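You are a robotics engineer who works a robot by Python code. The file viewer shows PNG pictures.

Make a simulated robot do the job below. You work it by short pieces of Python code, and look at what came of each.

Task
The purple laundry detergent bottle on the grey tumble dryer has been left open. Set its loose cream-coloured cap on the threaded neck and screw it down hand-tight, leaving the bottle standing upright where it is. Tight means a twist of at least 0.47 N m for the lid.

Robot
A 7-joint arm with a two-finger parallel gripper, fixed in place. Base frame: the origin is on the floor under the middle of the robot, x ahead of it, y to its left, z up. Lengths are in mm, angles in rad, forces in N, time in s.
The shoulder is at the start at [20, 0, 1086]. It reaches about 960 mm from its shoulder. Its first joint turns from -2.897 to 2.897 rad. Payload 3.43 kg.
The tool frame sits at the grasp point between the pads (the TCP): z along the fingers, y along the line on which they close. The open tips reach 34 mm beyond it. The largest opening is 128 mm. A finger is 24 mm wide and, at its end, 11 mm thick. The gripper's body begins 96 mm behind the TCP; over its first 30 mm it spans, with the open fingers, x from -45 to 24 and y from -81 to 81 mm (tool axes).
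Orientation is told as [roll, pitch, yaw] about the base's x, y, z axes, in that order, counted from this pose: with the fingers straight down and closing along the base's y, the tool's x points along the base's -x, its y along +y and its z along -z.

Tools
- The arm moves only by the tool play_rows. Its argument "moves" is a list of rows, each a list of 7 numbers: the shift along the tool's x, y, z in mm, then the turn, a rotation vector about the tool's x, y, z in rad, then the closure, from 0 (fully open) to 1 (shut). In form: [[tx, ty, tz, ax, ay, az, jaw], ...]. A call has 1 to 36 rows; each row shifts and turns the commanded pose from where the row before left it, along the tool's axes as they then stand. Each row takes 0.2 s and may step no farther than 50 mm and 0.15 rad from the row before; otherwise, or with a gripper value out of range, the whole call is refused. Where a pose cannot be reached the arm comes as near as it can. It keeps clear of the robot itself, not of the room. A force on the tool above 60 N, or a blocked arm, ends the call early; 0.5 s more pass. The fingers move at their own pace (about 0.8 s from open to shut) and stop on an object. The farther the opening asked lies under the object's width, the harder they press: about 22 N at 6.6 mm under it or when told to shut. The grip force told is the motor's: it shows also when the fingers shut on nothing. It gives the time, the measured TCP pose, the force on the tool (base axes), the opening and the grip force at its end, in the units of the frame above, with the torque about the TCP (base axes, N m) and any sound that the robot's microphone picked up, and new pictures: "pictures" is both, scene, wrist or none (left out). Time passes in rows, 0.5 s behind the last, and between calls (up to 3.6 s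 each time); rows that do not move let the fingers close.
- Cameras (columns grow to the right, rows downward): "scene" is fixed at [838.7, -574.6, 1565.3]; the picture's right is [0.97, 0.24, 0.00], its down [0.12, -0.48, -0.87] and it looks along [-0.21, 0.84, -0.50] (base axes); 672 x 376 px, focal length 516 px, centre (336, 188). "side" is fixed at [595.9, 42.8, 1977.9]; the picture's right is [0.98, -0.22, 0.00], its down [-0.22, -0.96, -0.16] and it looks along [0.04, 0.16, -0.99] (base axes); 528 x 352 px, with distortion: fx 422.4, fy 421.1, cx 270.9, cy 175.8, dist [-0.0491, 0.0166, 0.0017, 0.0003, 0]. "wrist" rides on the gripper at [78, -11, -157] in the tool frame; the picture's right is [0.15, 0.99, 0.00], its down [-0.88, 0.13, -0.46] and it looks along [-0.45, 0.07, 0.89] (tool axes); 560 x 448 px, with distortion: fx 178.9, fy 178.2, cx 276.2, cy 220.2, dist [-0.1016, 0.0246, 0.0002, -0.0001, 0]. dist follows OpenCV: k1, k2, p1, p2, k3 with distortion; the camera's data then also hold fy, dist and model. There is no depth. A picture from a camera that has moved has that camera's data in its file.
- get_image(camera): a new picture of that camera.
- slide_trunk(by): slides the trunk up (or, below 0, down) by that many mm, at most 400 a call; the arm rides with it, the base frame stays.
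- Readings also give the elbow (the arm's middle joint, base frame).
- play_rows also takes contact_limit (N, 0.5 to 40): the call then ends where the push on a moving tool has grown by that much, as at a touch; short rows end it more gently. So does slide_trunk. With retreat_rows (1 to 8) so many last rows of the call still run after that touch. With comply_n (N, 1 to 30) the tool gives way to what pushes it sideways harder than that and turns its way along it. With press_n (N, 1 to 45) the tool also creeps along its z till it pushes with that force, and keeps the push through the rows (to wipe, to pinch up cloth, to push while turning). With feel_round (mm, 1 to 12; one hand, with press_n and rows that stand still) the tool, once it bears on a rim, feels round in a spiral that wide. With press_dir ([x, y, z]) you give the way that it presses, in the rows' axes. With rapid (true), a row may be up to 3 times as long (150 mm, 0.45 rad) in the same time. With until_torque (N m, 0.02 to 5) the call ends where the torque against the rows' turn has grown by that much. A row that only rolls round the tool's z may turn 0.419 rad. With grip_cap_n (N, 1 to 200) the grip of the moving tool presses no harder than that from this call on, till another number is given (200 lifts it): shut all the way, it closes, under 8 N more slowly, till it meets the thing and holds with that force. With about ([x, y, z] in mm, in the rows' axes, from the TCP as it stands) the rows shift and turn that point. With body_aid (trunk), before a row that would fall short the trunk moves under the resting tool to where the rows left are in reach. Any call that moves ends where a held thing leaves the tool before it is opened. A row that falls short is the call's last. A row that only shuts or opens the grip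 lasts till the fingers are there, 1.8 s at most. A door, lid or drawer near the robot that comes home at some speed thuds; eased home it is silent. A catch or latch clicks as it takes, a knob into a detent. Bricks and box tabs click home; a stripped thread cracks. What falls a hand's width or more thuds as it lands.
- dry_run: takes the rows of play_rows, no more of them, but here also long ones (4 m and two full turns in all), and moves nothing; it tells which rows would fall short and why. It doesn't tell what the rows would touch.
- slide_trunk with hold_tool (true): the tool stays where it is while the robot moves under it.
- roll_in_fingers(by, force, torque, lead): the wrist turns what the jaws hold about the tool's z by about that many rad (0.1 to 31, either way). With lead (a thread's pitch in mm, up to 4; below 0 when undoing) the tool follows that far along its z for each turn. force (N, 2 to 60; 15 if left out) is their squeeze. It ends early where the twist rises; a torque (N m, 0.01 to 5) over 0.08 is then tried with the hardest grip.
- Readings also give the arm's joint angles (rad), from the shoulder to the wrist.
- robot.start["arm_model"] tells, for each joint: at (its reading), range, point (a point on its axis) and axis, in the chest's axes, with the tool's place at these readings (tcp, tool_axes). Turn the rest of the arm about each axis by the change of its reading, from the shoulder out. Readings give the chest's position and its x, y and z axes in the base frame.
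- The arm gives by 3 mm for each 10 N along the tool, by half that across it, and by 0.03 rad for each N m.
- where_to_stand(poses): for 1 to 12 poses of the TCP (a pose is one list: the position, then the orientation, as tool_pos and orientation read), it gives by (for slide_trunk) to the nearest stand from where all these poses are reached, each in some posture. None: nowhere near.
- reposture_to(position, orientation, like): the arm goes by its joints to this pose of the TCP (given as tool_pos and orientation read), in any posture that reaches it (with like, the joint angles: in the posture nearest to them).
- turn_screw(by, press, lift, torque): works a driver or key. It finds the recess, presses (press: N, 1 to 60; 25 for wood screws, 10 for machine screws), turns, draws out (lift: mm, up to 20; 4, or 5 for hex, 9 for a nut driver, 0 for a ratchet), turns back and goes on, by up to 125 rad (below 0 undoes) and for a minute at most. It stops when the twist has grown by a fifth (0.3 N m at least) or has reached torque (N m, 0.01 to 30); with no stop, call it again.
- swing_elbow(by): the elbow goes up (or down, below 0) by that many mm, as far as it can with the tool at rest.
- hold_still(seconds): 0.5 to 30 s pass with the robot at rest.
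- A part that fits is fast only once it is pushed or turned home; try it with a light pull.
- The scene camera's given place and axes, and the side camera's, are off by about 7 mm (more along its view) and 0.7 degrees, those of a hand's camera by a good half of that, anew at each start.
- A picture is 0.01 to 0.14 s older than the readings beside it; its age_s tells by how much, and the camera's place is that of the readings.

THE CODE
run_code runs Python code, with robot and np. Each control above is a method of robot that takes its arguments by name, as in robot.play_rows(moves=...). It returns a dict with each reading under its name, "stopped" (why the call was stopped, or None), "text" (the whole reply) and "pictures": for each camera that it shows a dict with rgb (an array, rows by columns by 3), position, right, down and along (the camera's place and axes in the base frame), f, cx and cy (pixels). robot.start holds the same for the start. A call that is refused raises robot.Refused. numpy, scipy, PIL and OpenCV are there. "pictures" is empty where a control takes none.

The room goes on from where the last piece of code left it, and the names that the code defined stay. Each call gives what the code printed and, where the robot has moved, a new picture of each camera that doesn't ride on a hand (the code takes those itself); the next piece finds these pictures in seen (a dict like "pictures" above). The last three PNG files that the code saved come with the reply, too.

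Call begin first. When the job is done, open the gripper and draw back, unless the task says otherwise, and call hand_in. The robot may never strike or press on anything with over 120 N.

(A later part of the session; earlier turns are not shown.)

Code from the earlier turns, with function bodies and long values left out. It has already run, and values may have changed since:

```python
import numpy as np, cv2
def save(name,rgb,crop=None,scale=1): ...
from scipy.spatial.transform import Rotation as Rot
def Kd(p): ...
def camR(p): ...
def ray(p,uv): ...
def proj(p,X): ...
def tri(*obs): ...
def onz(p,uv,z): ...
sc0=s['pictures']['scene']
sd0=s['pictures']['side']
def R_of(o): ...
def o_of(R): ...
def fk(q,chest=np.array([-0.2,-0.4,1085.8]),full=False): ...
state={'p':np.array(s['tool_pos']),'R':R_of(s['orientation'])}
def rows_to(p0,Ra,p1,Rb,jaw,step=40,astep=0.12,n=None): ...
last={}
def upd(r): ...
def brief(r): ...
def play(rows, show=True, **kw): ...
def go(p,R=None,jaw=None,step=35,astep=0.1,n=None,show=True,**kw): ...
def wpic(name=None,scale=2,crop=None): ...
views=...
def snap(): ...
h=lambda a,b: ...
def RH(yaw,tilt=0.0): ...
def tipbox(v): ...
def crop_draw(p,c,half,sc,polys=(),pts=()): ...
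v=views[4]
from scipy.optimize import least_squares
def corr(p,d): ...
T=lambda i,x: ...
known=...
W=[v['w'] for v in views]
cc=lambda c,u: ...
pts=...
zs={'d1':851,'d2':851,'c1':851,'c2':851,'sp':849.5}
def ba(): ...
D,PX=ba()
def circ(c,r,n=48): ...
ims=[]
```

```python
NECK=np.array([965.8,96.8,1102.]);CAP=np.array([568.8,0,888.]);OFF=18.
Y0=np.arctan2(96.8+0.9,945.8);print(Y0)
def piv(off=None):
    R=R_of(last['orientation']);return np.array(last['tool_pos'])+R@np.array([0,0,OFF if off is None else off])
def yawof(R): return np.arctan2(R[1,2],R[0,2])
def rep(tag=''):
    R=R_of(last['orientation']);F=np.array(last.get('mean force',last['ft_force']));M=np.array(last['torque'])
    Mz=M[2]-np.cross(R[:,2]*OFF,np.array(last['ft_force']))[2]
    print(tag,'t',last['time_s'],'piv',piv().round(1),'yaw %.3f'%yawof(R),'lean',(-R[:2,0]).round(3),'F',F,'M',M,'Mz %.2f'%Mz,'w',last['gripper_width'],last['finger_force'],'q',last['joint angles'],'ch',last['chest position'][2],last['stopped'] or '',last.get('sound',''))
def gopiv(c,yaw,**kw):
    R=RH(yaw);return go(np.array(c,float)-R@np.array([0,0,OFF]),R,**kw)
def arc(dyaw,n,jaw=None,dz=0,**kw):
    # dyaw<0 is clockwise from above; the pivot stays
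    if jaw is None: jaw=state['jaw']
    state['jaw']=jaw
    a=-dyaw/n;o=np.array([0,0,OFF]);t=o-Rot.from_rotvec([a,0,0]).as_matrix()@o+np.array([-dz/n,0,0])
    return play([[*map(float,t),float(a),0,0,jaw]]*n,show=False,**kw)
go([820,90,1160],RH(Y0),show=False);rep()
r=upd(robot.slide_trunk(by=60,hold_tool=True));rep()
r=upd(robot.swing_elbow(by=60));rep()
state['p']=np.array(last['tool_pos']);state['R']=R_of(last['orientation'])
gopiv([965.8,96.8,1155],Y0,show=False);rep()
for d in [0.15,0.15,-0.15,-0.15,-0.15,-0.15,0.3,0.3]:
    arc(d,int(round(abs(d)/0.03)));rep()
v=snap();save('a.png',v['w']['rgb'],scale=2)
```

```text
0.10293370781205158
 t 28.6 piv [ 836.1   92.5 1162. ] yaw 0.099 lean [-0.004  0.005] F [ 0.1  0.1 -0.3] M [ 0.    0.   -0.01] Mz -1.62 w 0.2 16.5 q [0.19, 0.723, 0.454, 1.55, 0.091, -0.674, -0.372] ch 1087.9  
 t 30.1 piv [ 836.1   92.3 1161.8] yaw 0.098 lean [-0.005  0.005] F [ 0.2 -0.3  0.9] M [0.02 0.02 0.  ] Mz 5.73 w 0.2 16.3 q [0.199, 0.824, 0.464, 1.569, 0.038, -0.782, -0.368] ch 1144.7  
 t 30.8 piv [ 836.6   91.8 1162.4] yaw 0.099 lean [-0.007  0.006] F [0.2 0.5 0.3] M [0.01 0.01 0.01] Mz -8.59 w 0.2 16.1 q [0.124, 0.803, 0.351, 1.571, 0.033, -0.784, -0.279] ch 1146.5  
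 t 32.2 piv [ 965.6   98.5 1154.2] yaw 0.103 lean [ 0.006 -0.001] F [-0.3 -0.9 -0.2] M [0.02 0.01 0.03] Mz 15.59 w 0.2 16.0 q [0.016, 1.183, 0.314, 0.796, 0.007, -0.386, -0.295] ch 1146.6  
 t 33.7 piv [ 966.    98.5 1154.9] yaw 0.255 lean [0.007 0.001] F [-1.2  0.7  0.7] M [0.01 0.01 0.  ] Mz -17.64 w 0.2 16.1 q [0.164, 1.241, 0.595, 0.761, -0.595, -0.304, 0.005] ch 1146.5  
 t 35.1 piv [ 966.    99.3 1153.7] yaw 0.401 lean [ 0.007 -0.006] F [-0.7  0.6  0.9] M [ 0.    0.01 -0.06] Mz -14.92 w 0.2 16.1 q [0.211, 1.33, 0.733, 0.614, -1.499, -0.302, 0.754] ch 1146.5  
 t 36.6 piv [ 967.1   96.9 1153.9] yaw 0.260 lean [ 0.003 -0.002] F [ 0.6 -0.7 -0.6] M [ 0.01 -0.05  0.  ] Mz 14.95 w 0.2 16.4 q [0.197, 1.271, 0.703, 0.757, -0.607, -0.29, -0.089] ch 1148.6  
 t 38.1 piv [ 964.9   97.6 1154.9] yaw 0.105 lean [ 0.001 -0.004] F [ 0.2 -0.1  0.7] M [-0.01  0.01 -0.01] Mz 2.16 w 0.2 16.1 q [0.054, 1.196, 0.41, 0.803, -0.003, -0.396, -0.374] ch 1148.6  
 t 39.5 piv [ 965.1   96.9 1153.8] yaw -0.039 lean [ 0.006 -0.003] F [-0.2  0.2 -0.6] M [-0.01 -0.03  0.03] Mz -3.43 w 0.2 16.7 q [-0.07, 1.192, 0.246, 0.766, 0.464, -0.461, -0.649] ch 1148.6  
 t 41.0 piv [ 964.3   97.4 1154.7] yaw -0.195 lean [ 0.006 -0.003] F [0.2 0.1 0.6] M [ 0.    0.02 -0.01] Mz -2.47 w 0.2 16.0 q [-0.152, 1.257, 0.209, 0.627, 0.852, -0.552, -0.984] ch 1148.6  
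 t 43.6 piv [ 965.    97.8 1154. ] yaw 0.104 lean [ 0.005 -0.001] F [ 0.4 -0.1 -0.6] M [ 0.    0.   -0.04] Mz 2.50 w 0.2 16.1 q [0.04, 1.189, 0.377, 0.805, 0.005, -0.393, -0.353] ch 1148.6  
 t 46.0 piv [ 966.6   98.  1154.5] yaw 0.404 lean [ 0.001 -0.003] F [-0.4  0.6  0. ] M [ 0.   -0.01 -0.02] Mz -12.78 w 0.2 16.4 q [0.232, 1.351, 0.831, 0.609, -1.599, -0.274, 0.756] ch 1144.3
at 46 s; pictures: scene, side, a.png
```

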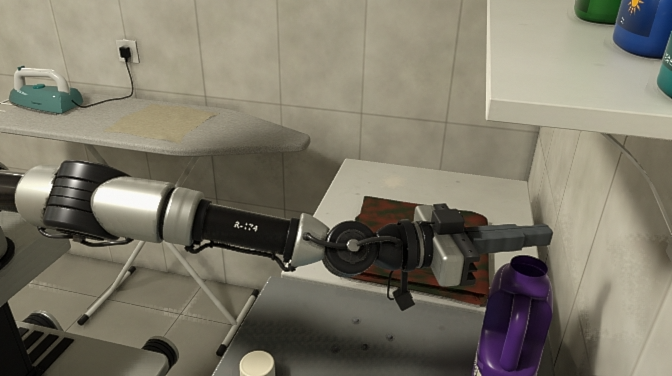

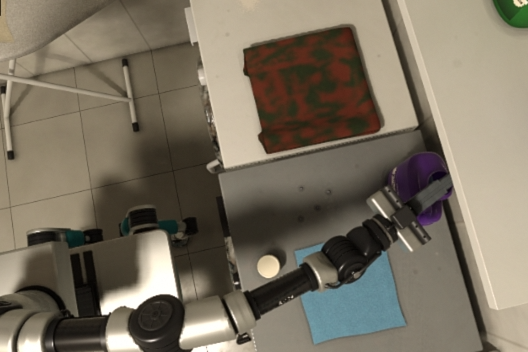

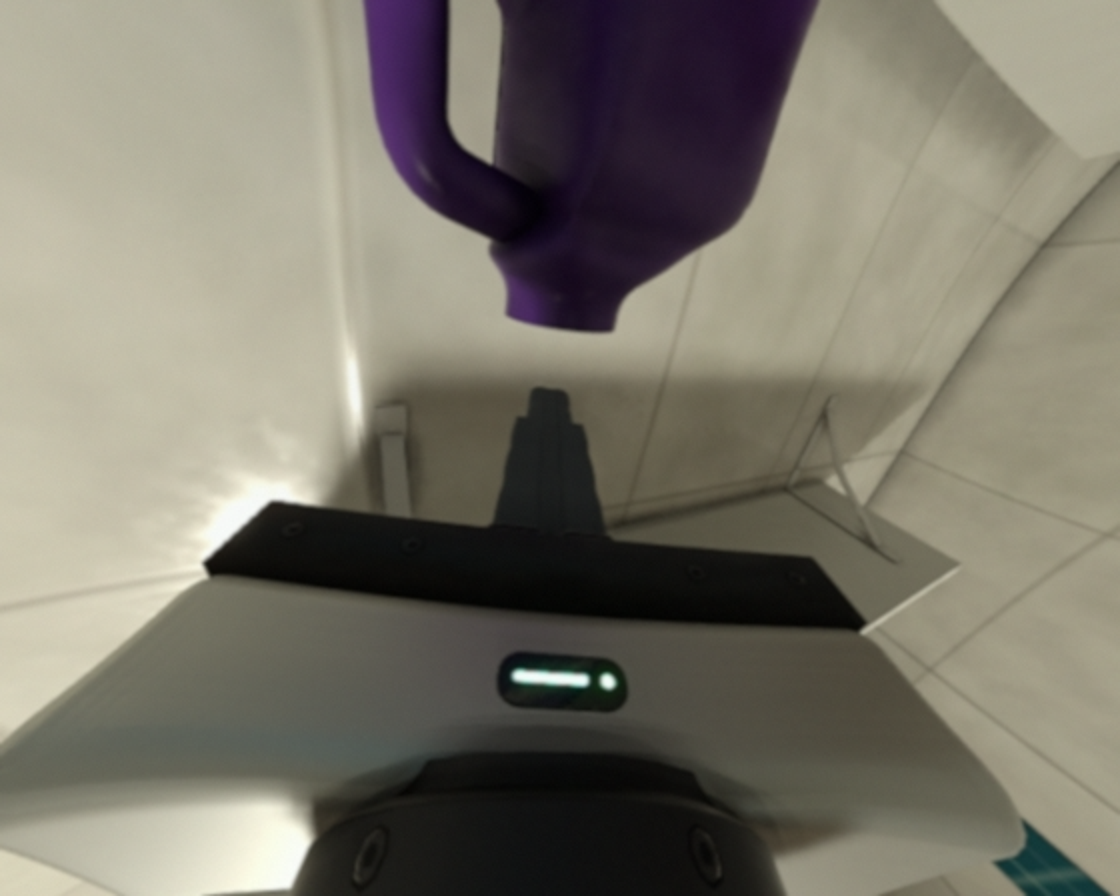

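```python
def rep(tag=''):
    R=R_of(last['orientation']);F=np.array(last.get('mean force',last['ft_force']));M=np.array(last['torque'])
    Mz=M[2]-np.cross(R[:,2]*OFF/1000,np.array(last['ft_force']))[2]
    extra=[l for l in last['text'].split('\n') if ':' not in l or l.split(':')[0] not in ('time_s','tool_pos','orientation','ft_force','mean force','torque','gripper_width','finger_force','joint angles','elbow',"joints allow a turn about the tool's z of",'trunk travel left (down, up)','chest position','chest axes')]
    print(tag,'t',last['time_s'],'piv',piv().round(1),'yaw %.3f'%yawof(R),'lean',(-R[:2,0]).round(3),'F',F,'M',M,'Mz %.2f'%Mz,'w',last['gripper_width'],last['finger_force'],'q',np.round(last['joint angles'],2).tolist(),'ch',last['chest position'][2],extra or '')
CW=lambda p:corr(p,D['w'])
print('knob front',tri((CW(W[0]),h(546,237)),(CW(W[2]),h(408,158)),(CW(W[3]),h(685,204)),(CW(W[4]),h(700,228))))
print('door',onz(CW(W[0]),h(480,218),600),onz(CW(W[0]),h(540,226),700), 'side',onz(corr(sd0,D['sd']),(228,270),700))
print('edge',onz(CW(W[1]),h(600,88),850),onz(CW(W[0]),h(546,265),850))
gopiv([965.8,96.8,1155],Y0,show=False,astep=0.04)
gopiv([780,50,1130],0.05,show=False);rep()
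gopiv([600,0,1000],0.0,jaw=0,show=False);rep()
R=RH(0);rows=rows_to(state['p'],state['R'],[568.8-OFF,0,950],R,0)+rows_to([568.8-OFF,0,950],R,[568.8-OFF,0,872],R,0,n=6)
print(robot.dry_run(moves=rows)['text'])
v=snap();save('a.png',v['w']['rgb'],scale=2)
```

```text
knob front (array([462.9, -24.9, 776.5]), [1.6, 1.0, 1.9, 1.0])
door [ 441.5 -121.1  600. ] [448.9 -35.8 700. ] side [445.1   6.4 700. ]
edge [490.2  -4.6 850. ] [487.3 -22.7 850. ]
 t 50.1 piv [ 782.5   49.1 1128.6] yaw 0.052 lean [ 0.004 -0.002] F [-0.4 -0.4  0.5] M [0.   0.02 0.  ] Mz 0.01 w 0.2 15.8 q [0.35, 0.8, 0.55, 1.81, 0.01, -0.96, -0.39] ch 1146.4 
 t 52.1 piv [ 599.8    3.  1001.5] yaw 0.002 lean [ 0.005 -0.002] F [ 1.1 -0.4 -0.2] M [-0.03 -0.02  0.01] Mz 0.02 w 127.8 0.0 q [0.44, 0.94, 0.45, 2.34, -0.16, -1.6, -0.37] ch 1146.9 
every row is in reach
at 52 s; pictures: scene, side, a.png
```

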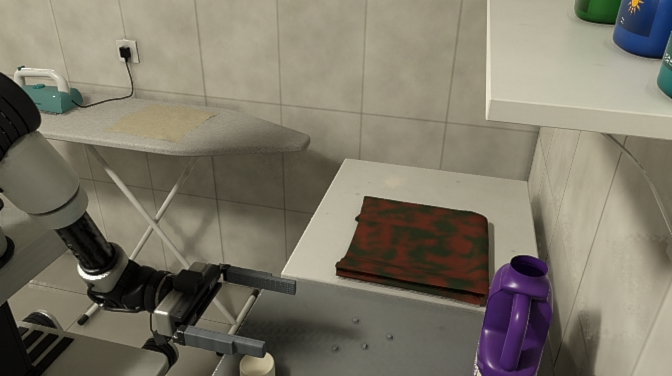

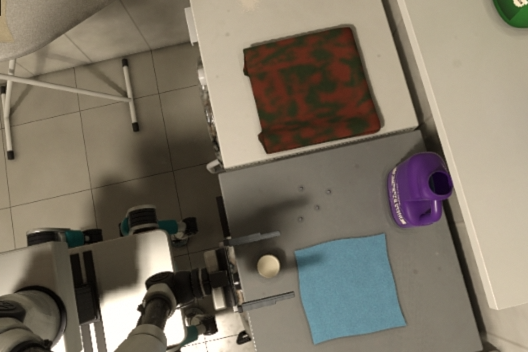

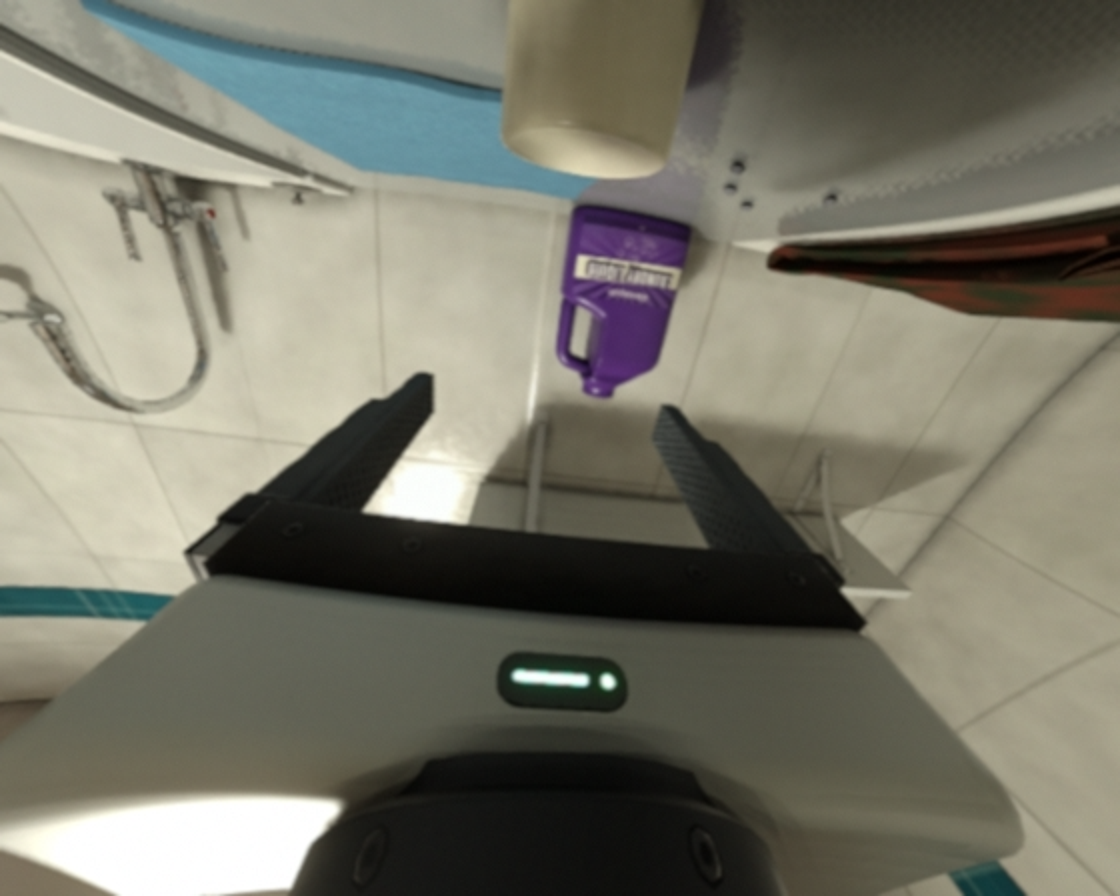

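```python
gopiv([568.8,0,1000],0.0,show=False)
gopiv([568.8,0,945],0.0,show=False,step=15);rep()
v=snap()
q=CW(v['w']);r_=CW(views[-2]['w'])
a=crop_draw(q,proj(q,CAP-[0,0,19])[0],58,7,[circ(CAP,28.5),circ(CAP-[0,0,38],28.5)])
b=crop_draw(r_,np.maximum(proj(r_,CAP-[0,0,19])[0],0),58,7,[circ(CAP,28.5),circ(CAP-[0,0,38],28.5)])
save('a.png',np.hstack([a,b]))
```

```text
t 54.2 piv [568.3   1.3 946.1] yaw 0.003 lean [ 0.005 -0.002] F [ 0.8 -0.3  0.4] M [ 0.   -0.01 -0.01] Mz -0.00 w 127.8 0.1 q [0.41, 1.12, 0.37, 2.34, -0.24, -1.77, -0.38] ch 1146.9
at 54 s; pictures: scene, side, a.png
```

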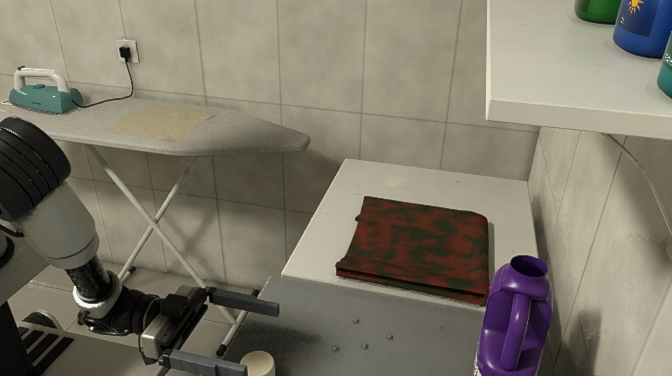

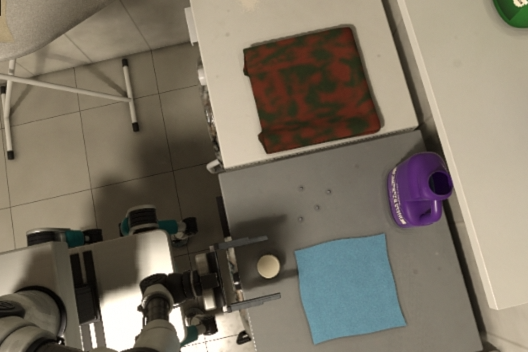

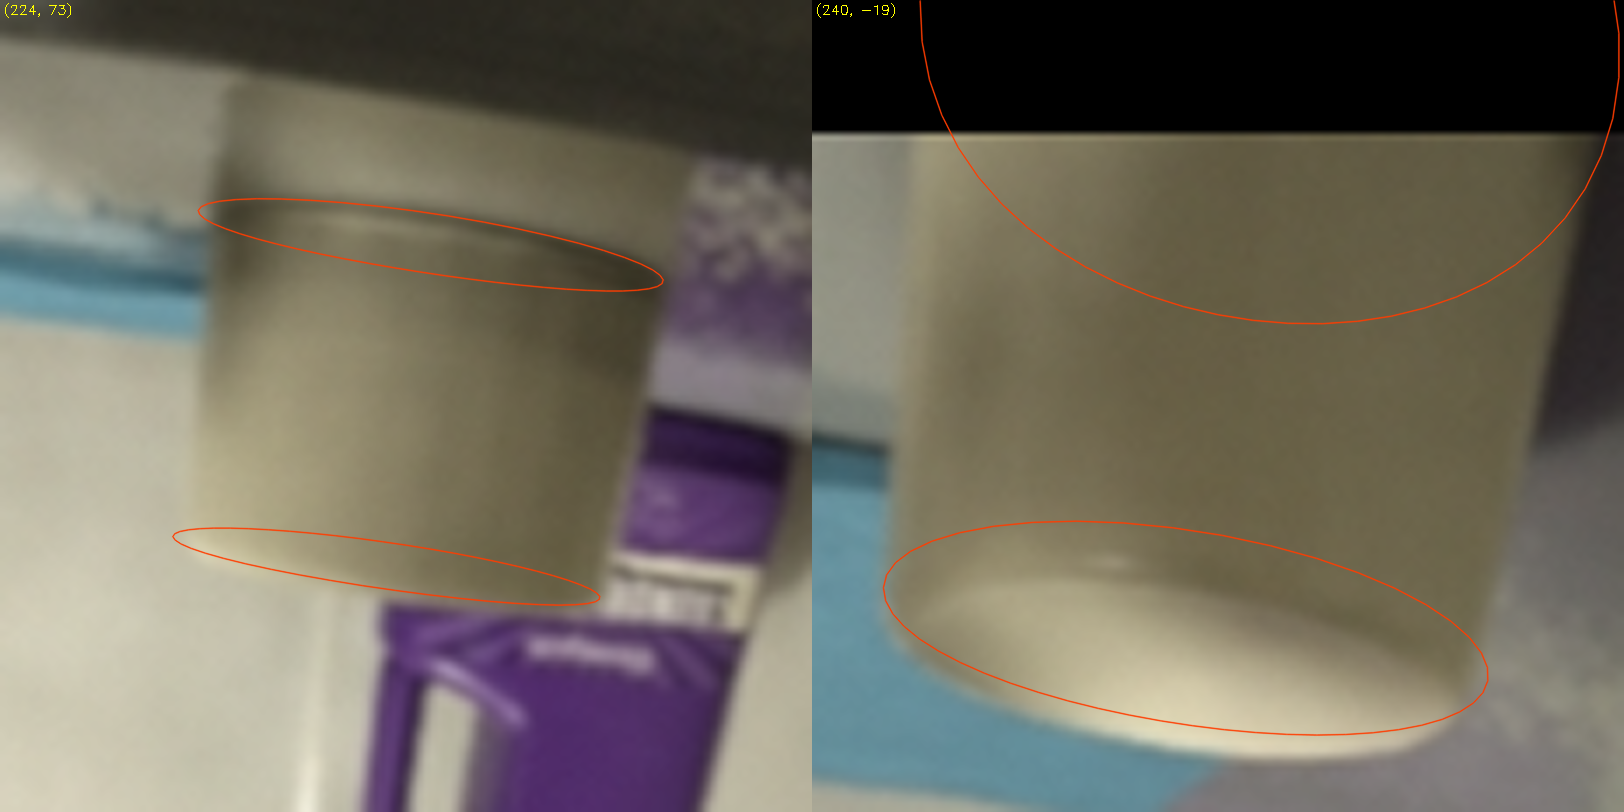

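```python
gopiv([568.8,0,873],0.0,show=False,step=5,contact_limit=5);rep()
v=snap();save('a.png',v['w']['rgb'],scale=2)
q=corr(v['sd'],D['sd'])
def fingers(v,w=None):
    g=(v['g'] if w is None else w)/2
    return [np.array([v['p']+v['R']@np.array([-12,s_*b,c]) for b,c in [(g,34),(g+11,34),(g+11,0),(g,0)]]) for s_ in (1,-1)]
save('b.png',crop_draw(q,proj(q,CAP)[0],50,9,fingers(v)+[circ(CAP,28.5)]))
```

```text
t 57.6 piv [ 5.672e+02 -3.000e-01  8.745e+02] yaw 0.001 lean [ 0.004 -0.002] F [-0.9 -1.  -0.3] M [-0.01 -0.01  0.01] Mz 0.03 w 127.8 0.1 q [0.38, 1.33, 0.31, 2.18, -0.3, -1.83, -0.39] ch 1148.9
at 58 s; pictures: scene, side, a.png, b.png
```

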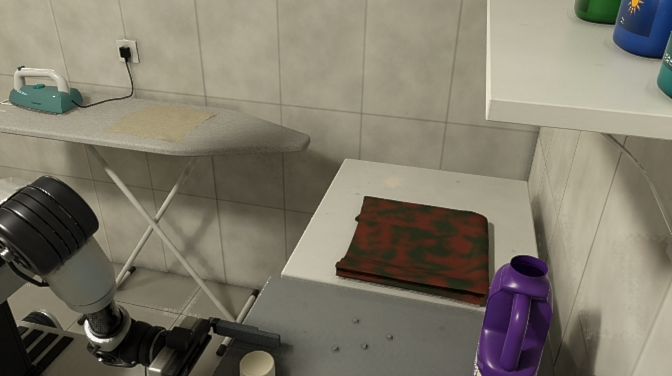

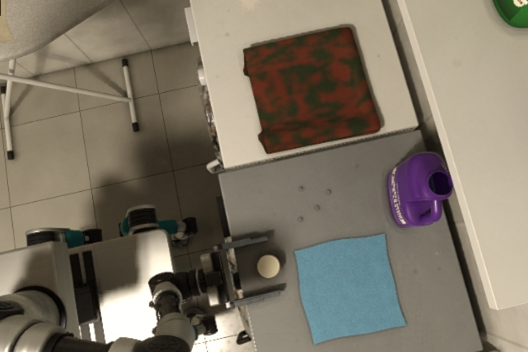

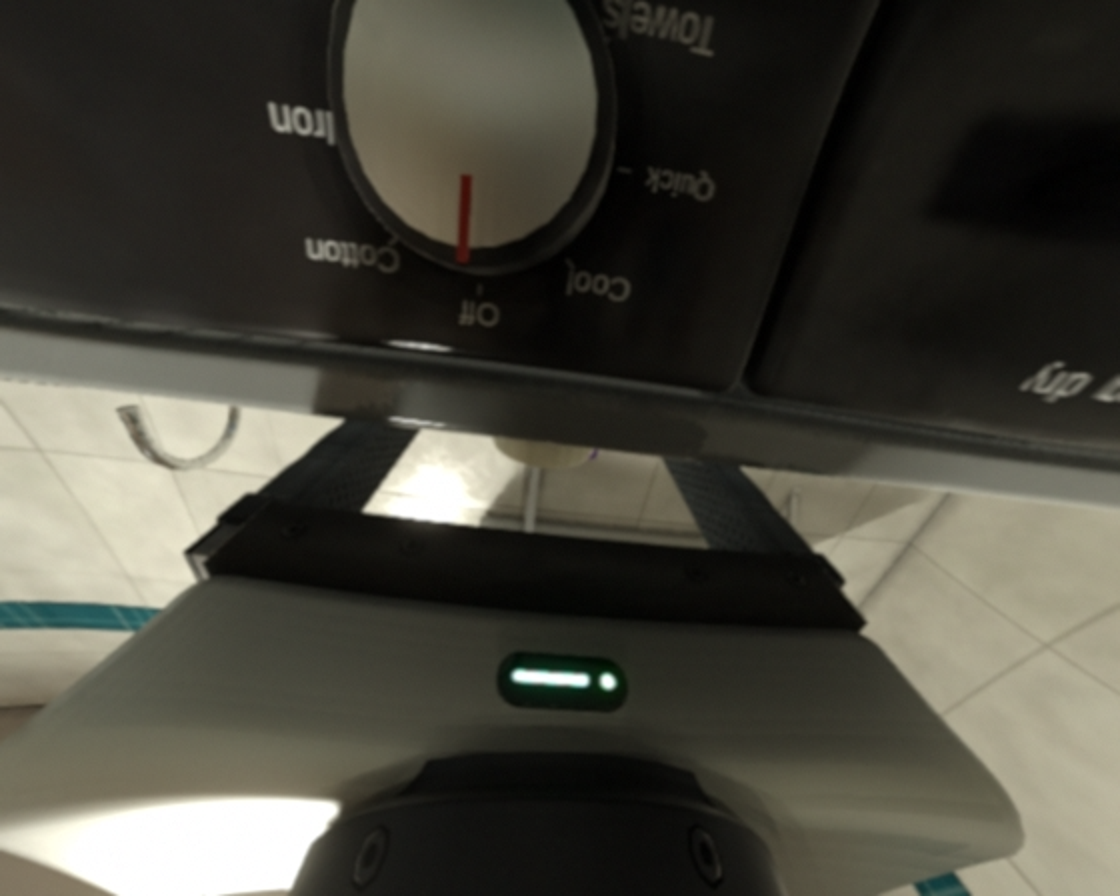

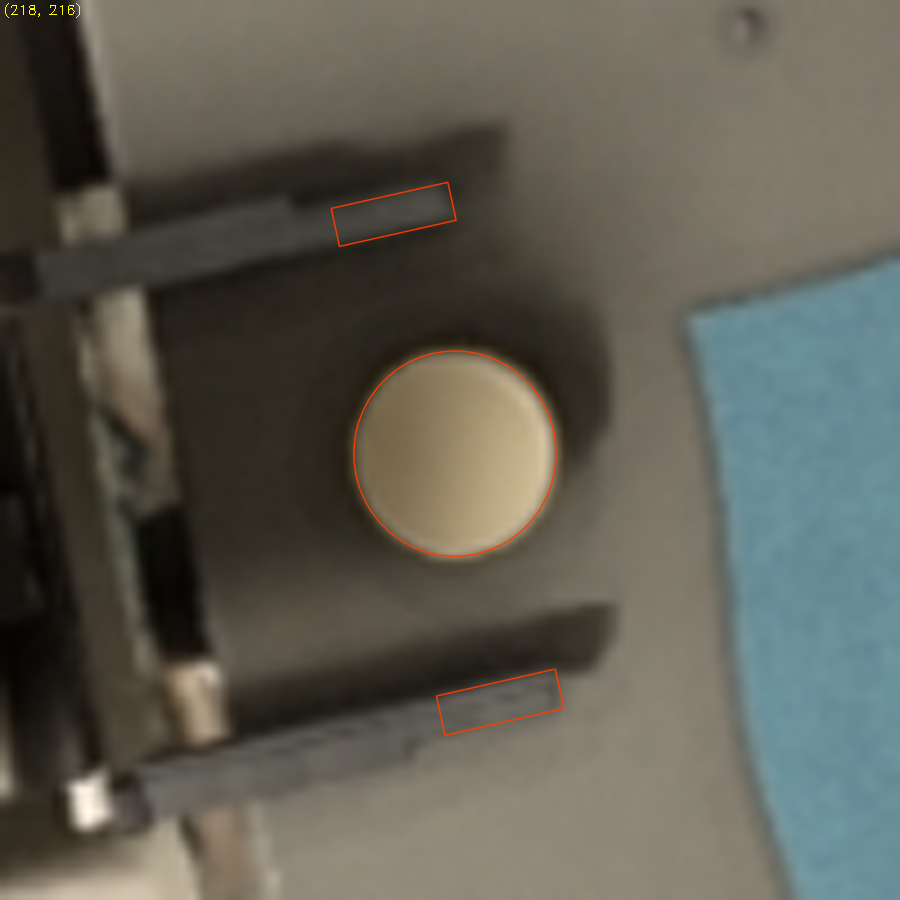

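```python
np.set_printoptions(suppress=True,linewidth=200)
gopiv([570.3,0,871.5],0.0,show=False,n=3);rep()
js=list(np.linspace(0.1,0.48,4))+list(np.linspace(0.5,0.62,6))+[0.7,1,1]
play([[0,0,0,0,0,0,float(j)] for j in js],show=False);state['jaw']=1;rep('shut')
Rg=R_of(last['orientation']);pg=piv()
gopiv([570.3,0,900],0.0,show=False,step=6);rep()
gopiv([570.3,0,1000],0.0,show=False,step=20);rep()
v=snap()
q=CW(v['w'])
def capmodel(v,c=None,r=28.7):
    c=np.array([0,0,OFF]) if c is None else np.array(c)
    a=np.linspace(0,2*np.pi,48,endpoint=False)
    return [np.array([v['p']+v['R']@(c+np.array([hh,r*np.cos(t),r*np.sin(t)])) for t in a]) for hh in (23,-17)]
save('a.png',crop_draw(q,proj(q,piv())[0],50,9,capmodel(v)))
q=corr(v['sd'],D['sd']);save('b.png',crop_draw(q,proj(q,piv())[0],40,11,fingers(v)+capmodel(v)[1:]))
q=corr(v['sc'],D['sc']);save('c.png',crop_draw(q,proj(q,piv())[0],45,10,fingers(v)+capmodel(v)))
```

```text
t 58.3 piv [567.4   0.9 872.7] yaw 0.003 lean [ 0.005 -0.002] F [ 0.3 -0.2 -0.8] M [-0.01 -0.01  0.02] Mz 0.02 w 127.8 0.0 q [0.38, 1.34, 0.3, 2.18, -0.3, -1.83, -0.39] ch 1148.9 
shut t 61.9 piv [569.8   0.9 872.9] yaw 0.000 lean [ 0.006 -0.002] F [-0.02  0.12 -0.18] M [0. 0. 0.] Mz -0.01 w 57.1 20.7 q [0.38, 1.34, 0.31, 2.18, -0.3, -1.82, -0.39] ch 1148.9 
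 t 63.4 piv [569.4   2.  902.3] yaw 0.002 lean [ 0.007 -0.003] F [0.1 0.6 0.8] M [-0.03  0.    0.01] Mz -0.00 w 57.1 20.0 q [0.39, 1.26, 0.33, 2.24, -0.28, -1.8, -0.39] ch 1148.9 
 t 65.0 piv [ 569.1    0.9 1001.2] yaw 0.003 lean [ 0.005 -0.002] F [-0.1 -0.2  0.4] M [0.03 0.02 0.01] Mz 0.01 w 57.1 20.3 q [0.44, 0.94, 0.43, 2.43, -0.18, -1.68, -0.36] ch 1148.9
at 65 s; pictures: scene, side, a.png, b.png, c.png
```

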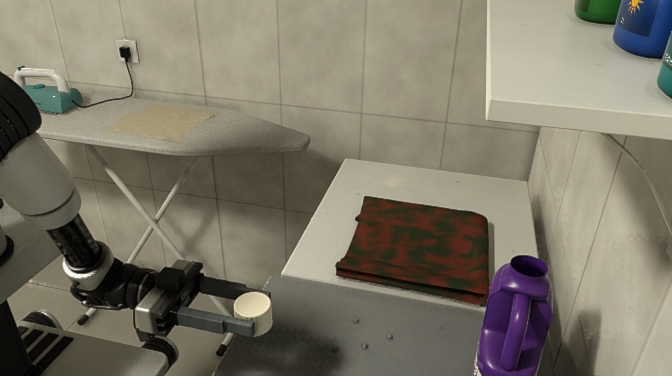

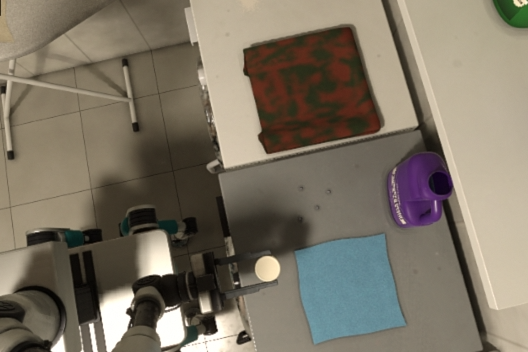

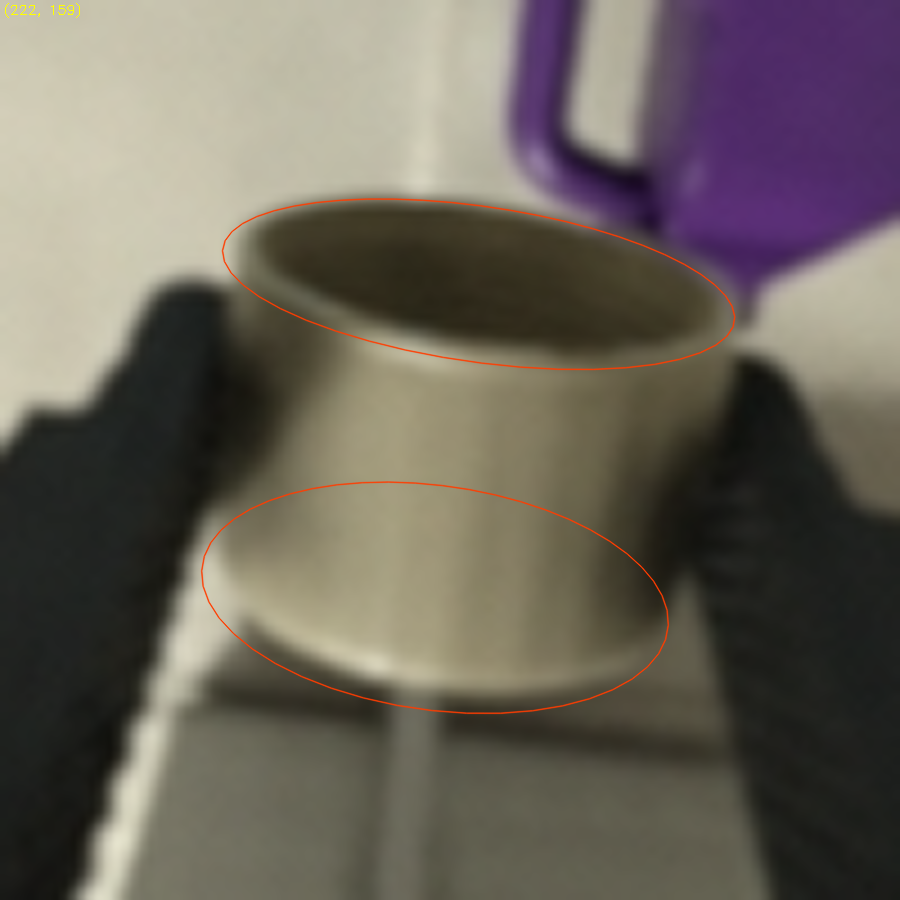

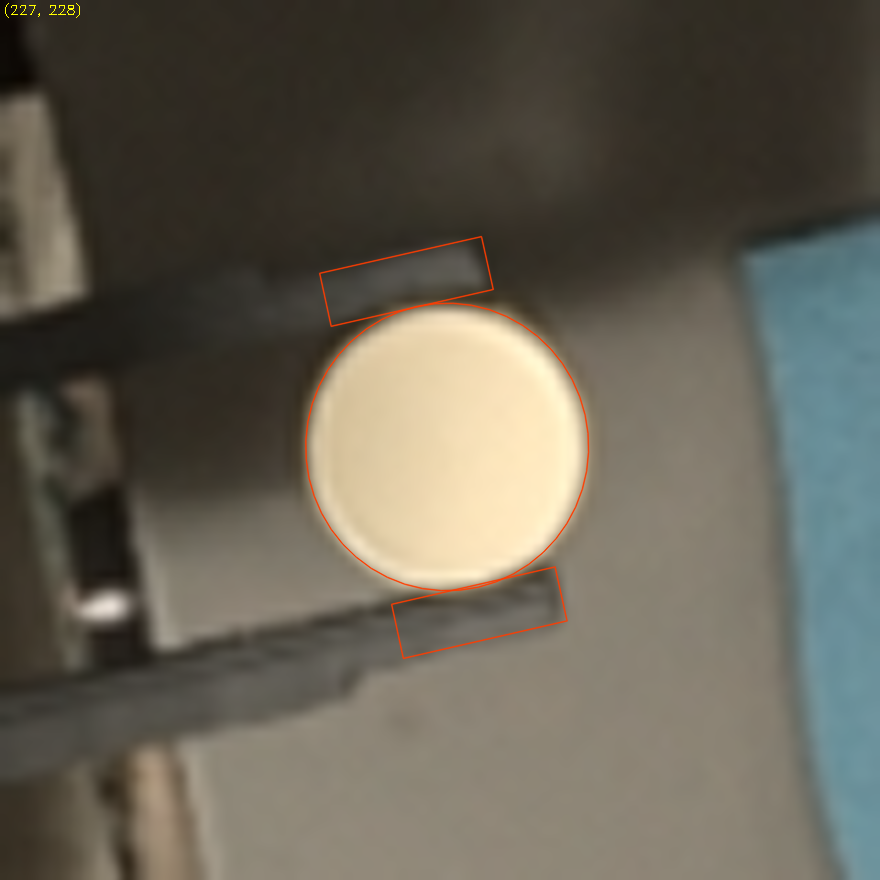

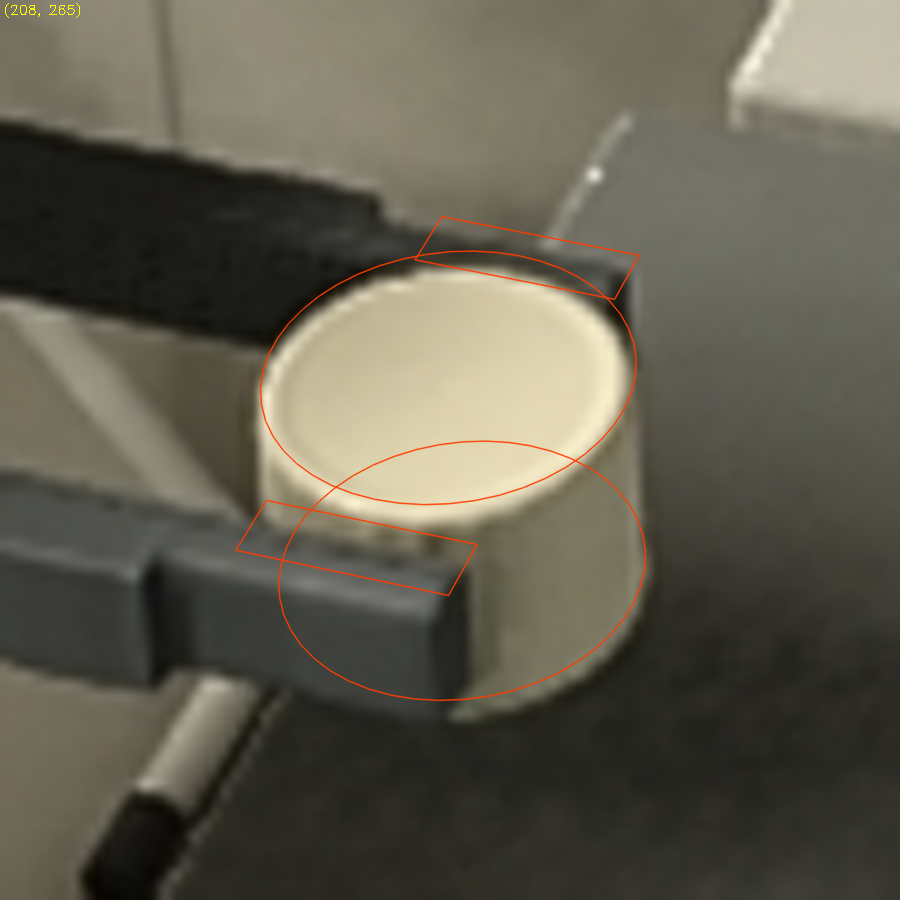

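```python
gopiv([800,60,1160],0.08,show=False);rep()
gopiv([965.8,96.8,1165],Y0,show=False,step=25);rep()
gopiv([965.8,96.8,1141],Y0,show=False,step=6);rep()
def look(name='a.png',half=(45,32,42)):
    v=snap();ims=[]
    for k,hf in zip(('w','sd','sc'),half):
        q=corr(v[k],D[k]);c=proj(q,(piv()+NECK)/2)[0]
        a=crop_draw(q,c,hf,9,capmodel(v)+[circ(NECK,25.5)]);b=crop_draw(q,c,hf,9)
        ims.append(np.vstack([cv2.resize(b,(620,620),interpolation=cv2.INTER_AREA),cv2.resize(a,(620,620),interpolation=cv2.INTER_AREA)]))
    save(name,np.hstack(ims));return v
v=look()
```

```text
t 67.3 piv [ 799.3   62.3 1160.9] yaw 0.076 lean [ 0.005 -0.   ] F [ 0.  -0.7 -0.3] M [0.03 0.04 0.  ] Mz 0.01 w 57.1 20.3 q [0.34, 0.77, 0.56, 1.74, 0.02, -0.86, -0.39] ch 1146.2 
 t 69.1 piv [ 966.1   98.7 1166.1] yaw 0.107 lean [ 0.005 -0.006] F [ 0.2 -0.5  0.2] M [ 0.01  0.   -0.02] Mz -0.01 w 57.1 20.3 q [0.07, 1.19, 0.48, 0.79, 0.04, -0.37, -0.47] ch 1146.2 
 t 70.4 piv [ 965.8   97.8 1156.5] yaw 0.102 lean [-0.011 -0.006] F [ 2.9  1.4 16.7] M [-0.06  0.05 -0.01] Mz -0.03 w 57.1 20.8 q [0.08, 1.22, 0.49, 0.79, -0.0, -0.41, -0.45] ch 1147.0
at 70 s; pictures: scene, side, a.png
```

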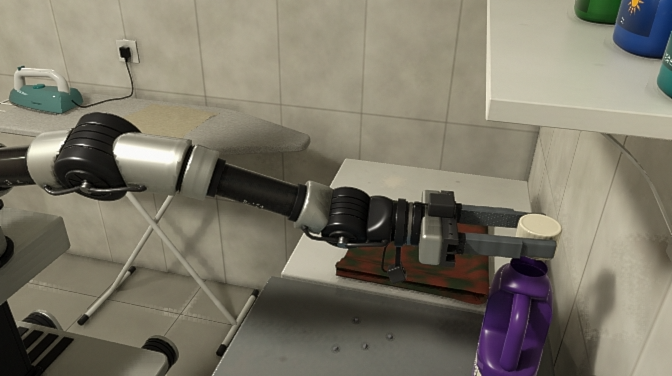

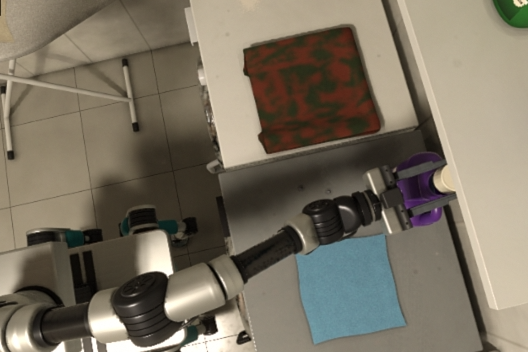

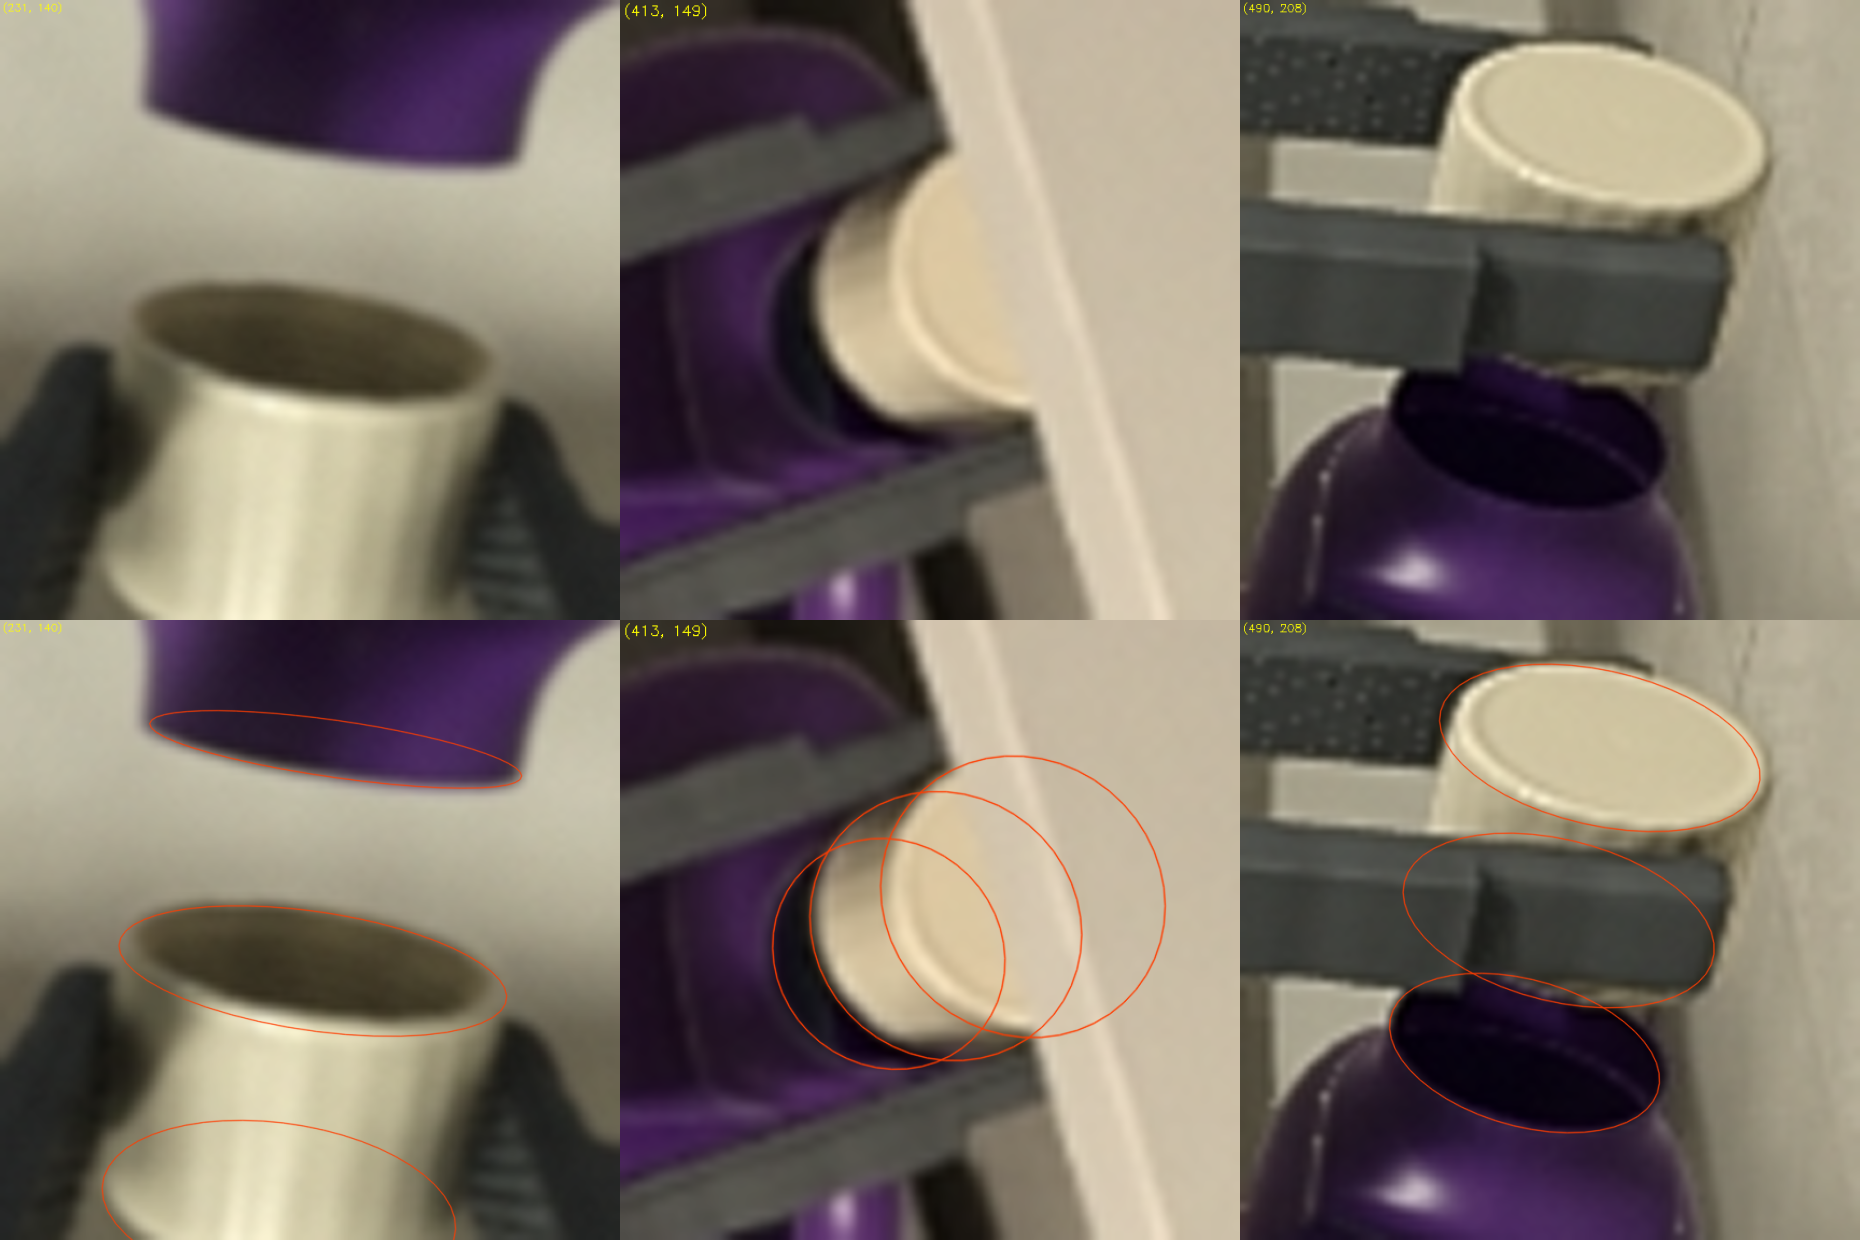

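```python
gopiv([965.8,96.8,1175],Y0,show=False,step=6);rep()
r=upd(robot.hold_still(seconds=1));rep()
v=look('a.png')
im=v['w']['rgb'].astype(float)
c=im[110:240,210:350];c=np.clip((c-c.mean((0,1)))*2.0+150,0,255)
save('b.png',c,scale=8)
save('c.png',v['w']['rgb'],scale=2)
```

```text
t 72.0 piv [ 966.3   97.5 1175.1] yaw 0.102 lean [ 0.005 -0.009] F [-0.4  0.3 -0.5] M [0.02 0.   0.02] Mz 0.01 w 57.4 20.2 q [0.07, 1.17, 0.47, 0.8, 0.05, -0.36, -0.47] ch 1146.0 
 t 73.0 piv [ 966.3   97.5 1175. ] yaw 0.105 lean [ 0.004 -0.008] F [ 0.03  0.14 -0.24] M [ 0.    0.01 -0.01] Mz -0.00 w 57.4 20.2 q [0.07, 1.17, 0.47, 0.8, 0.05, -0.36, -0.47] ch 1146.0
at 73 s; pictures: scene, side, a.png, b.png, c.png
```

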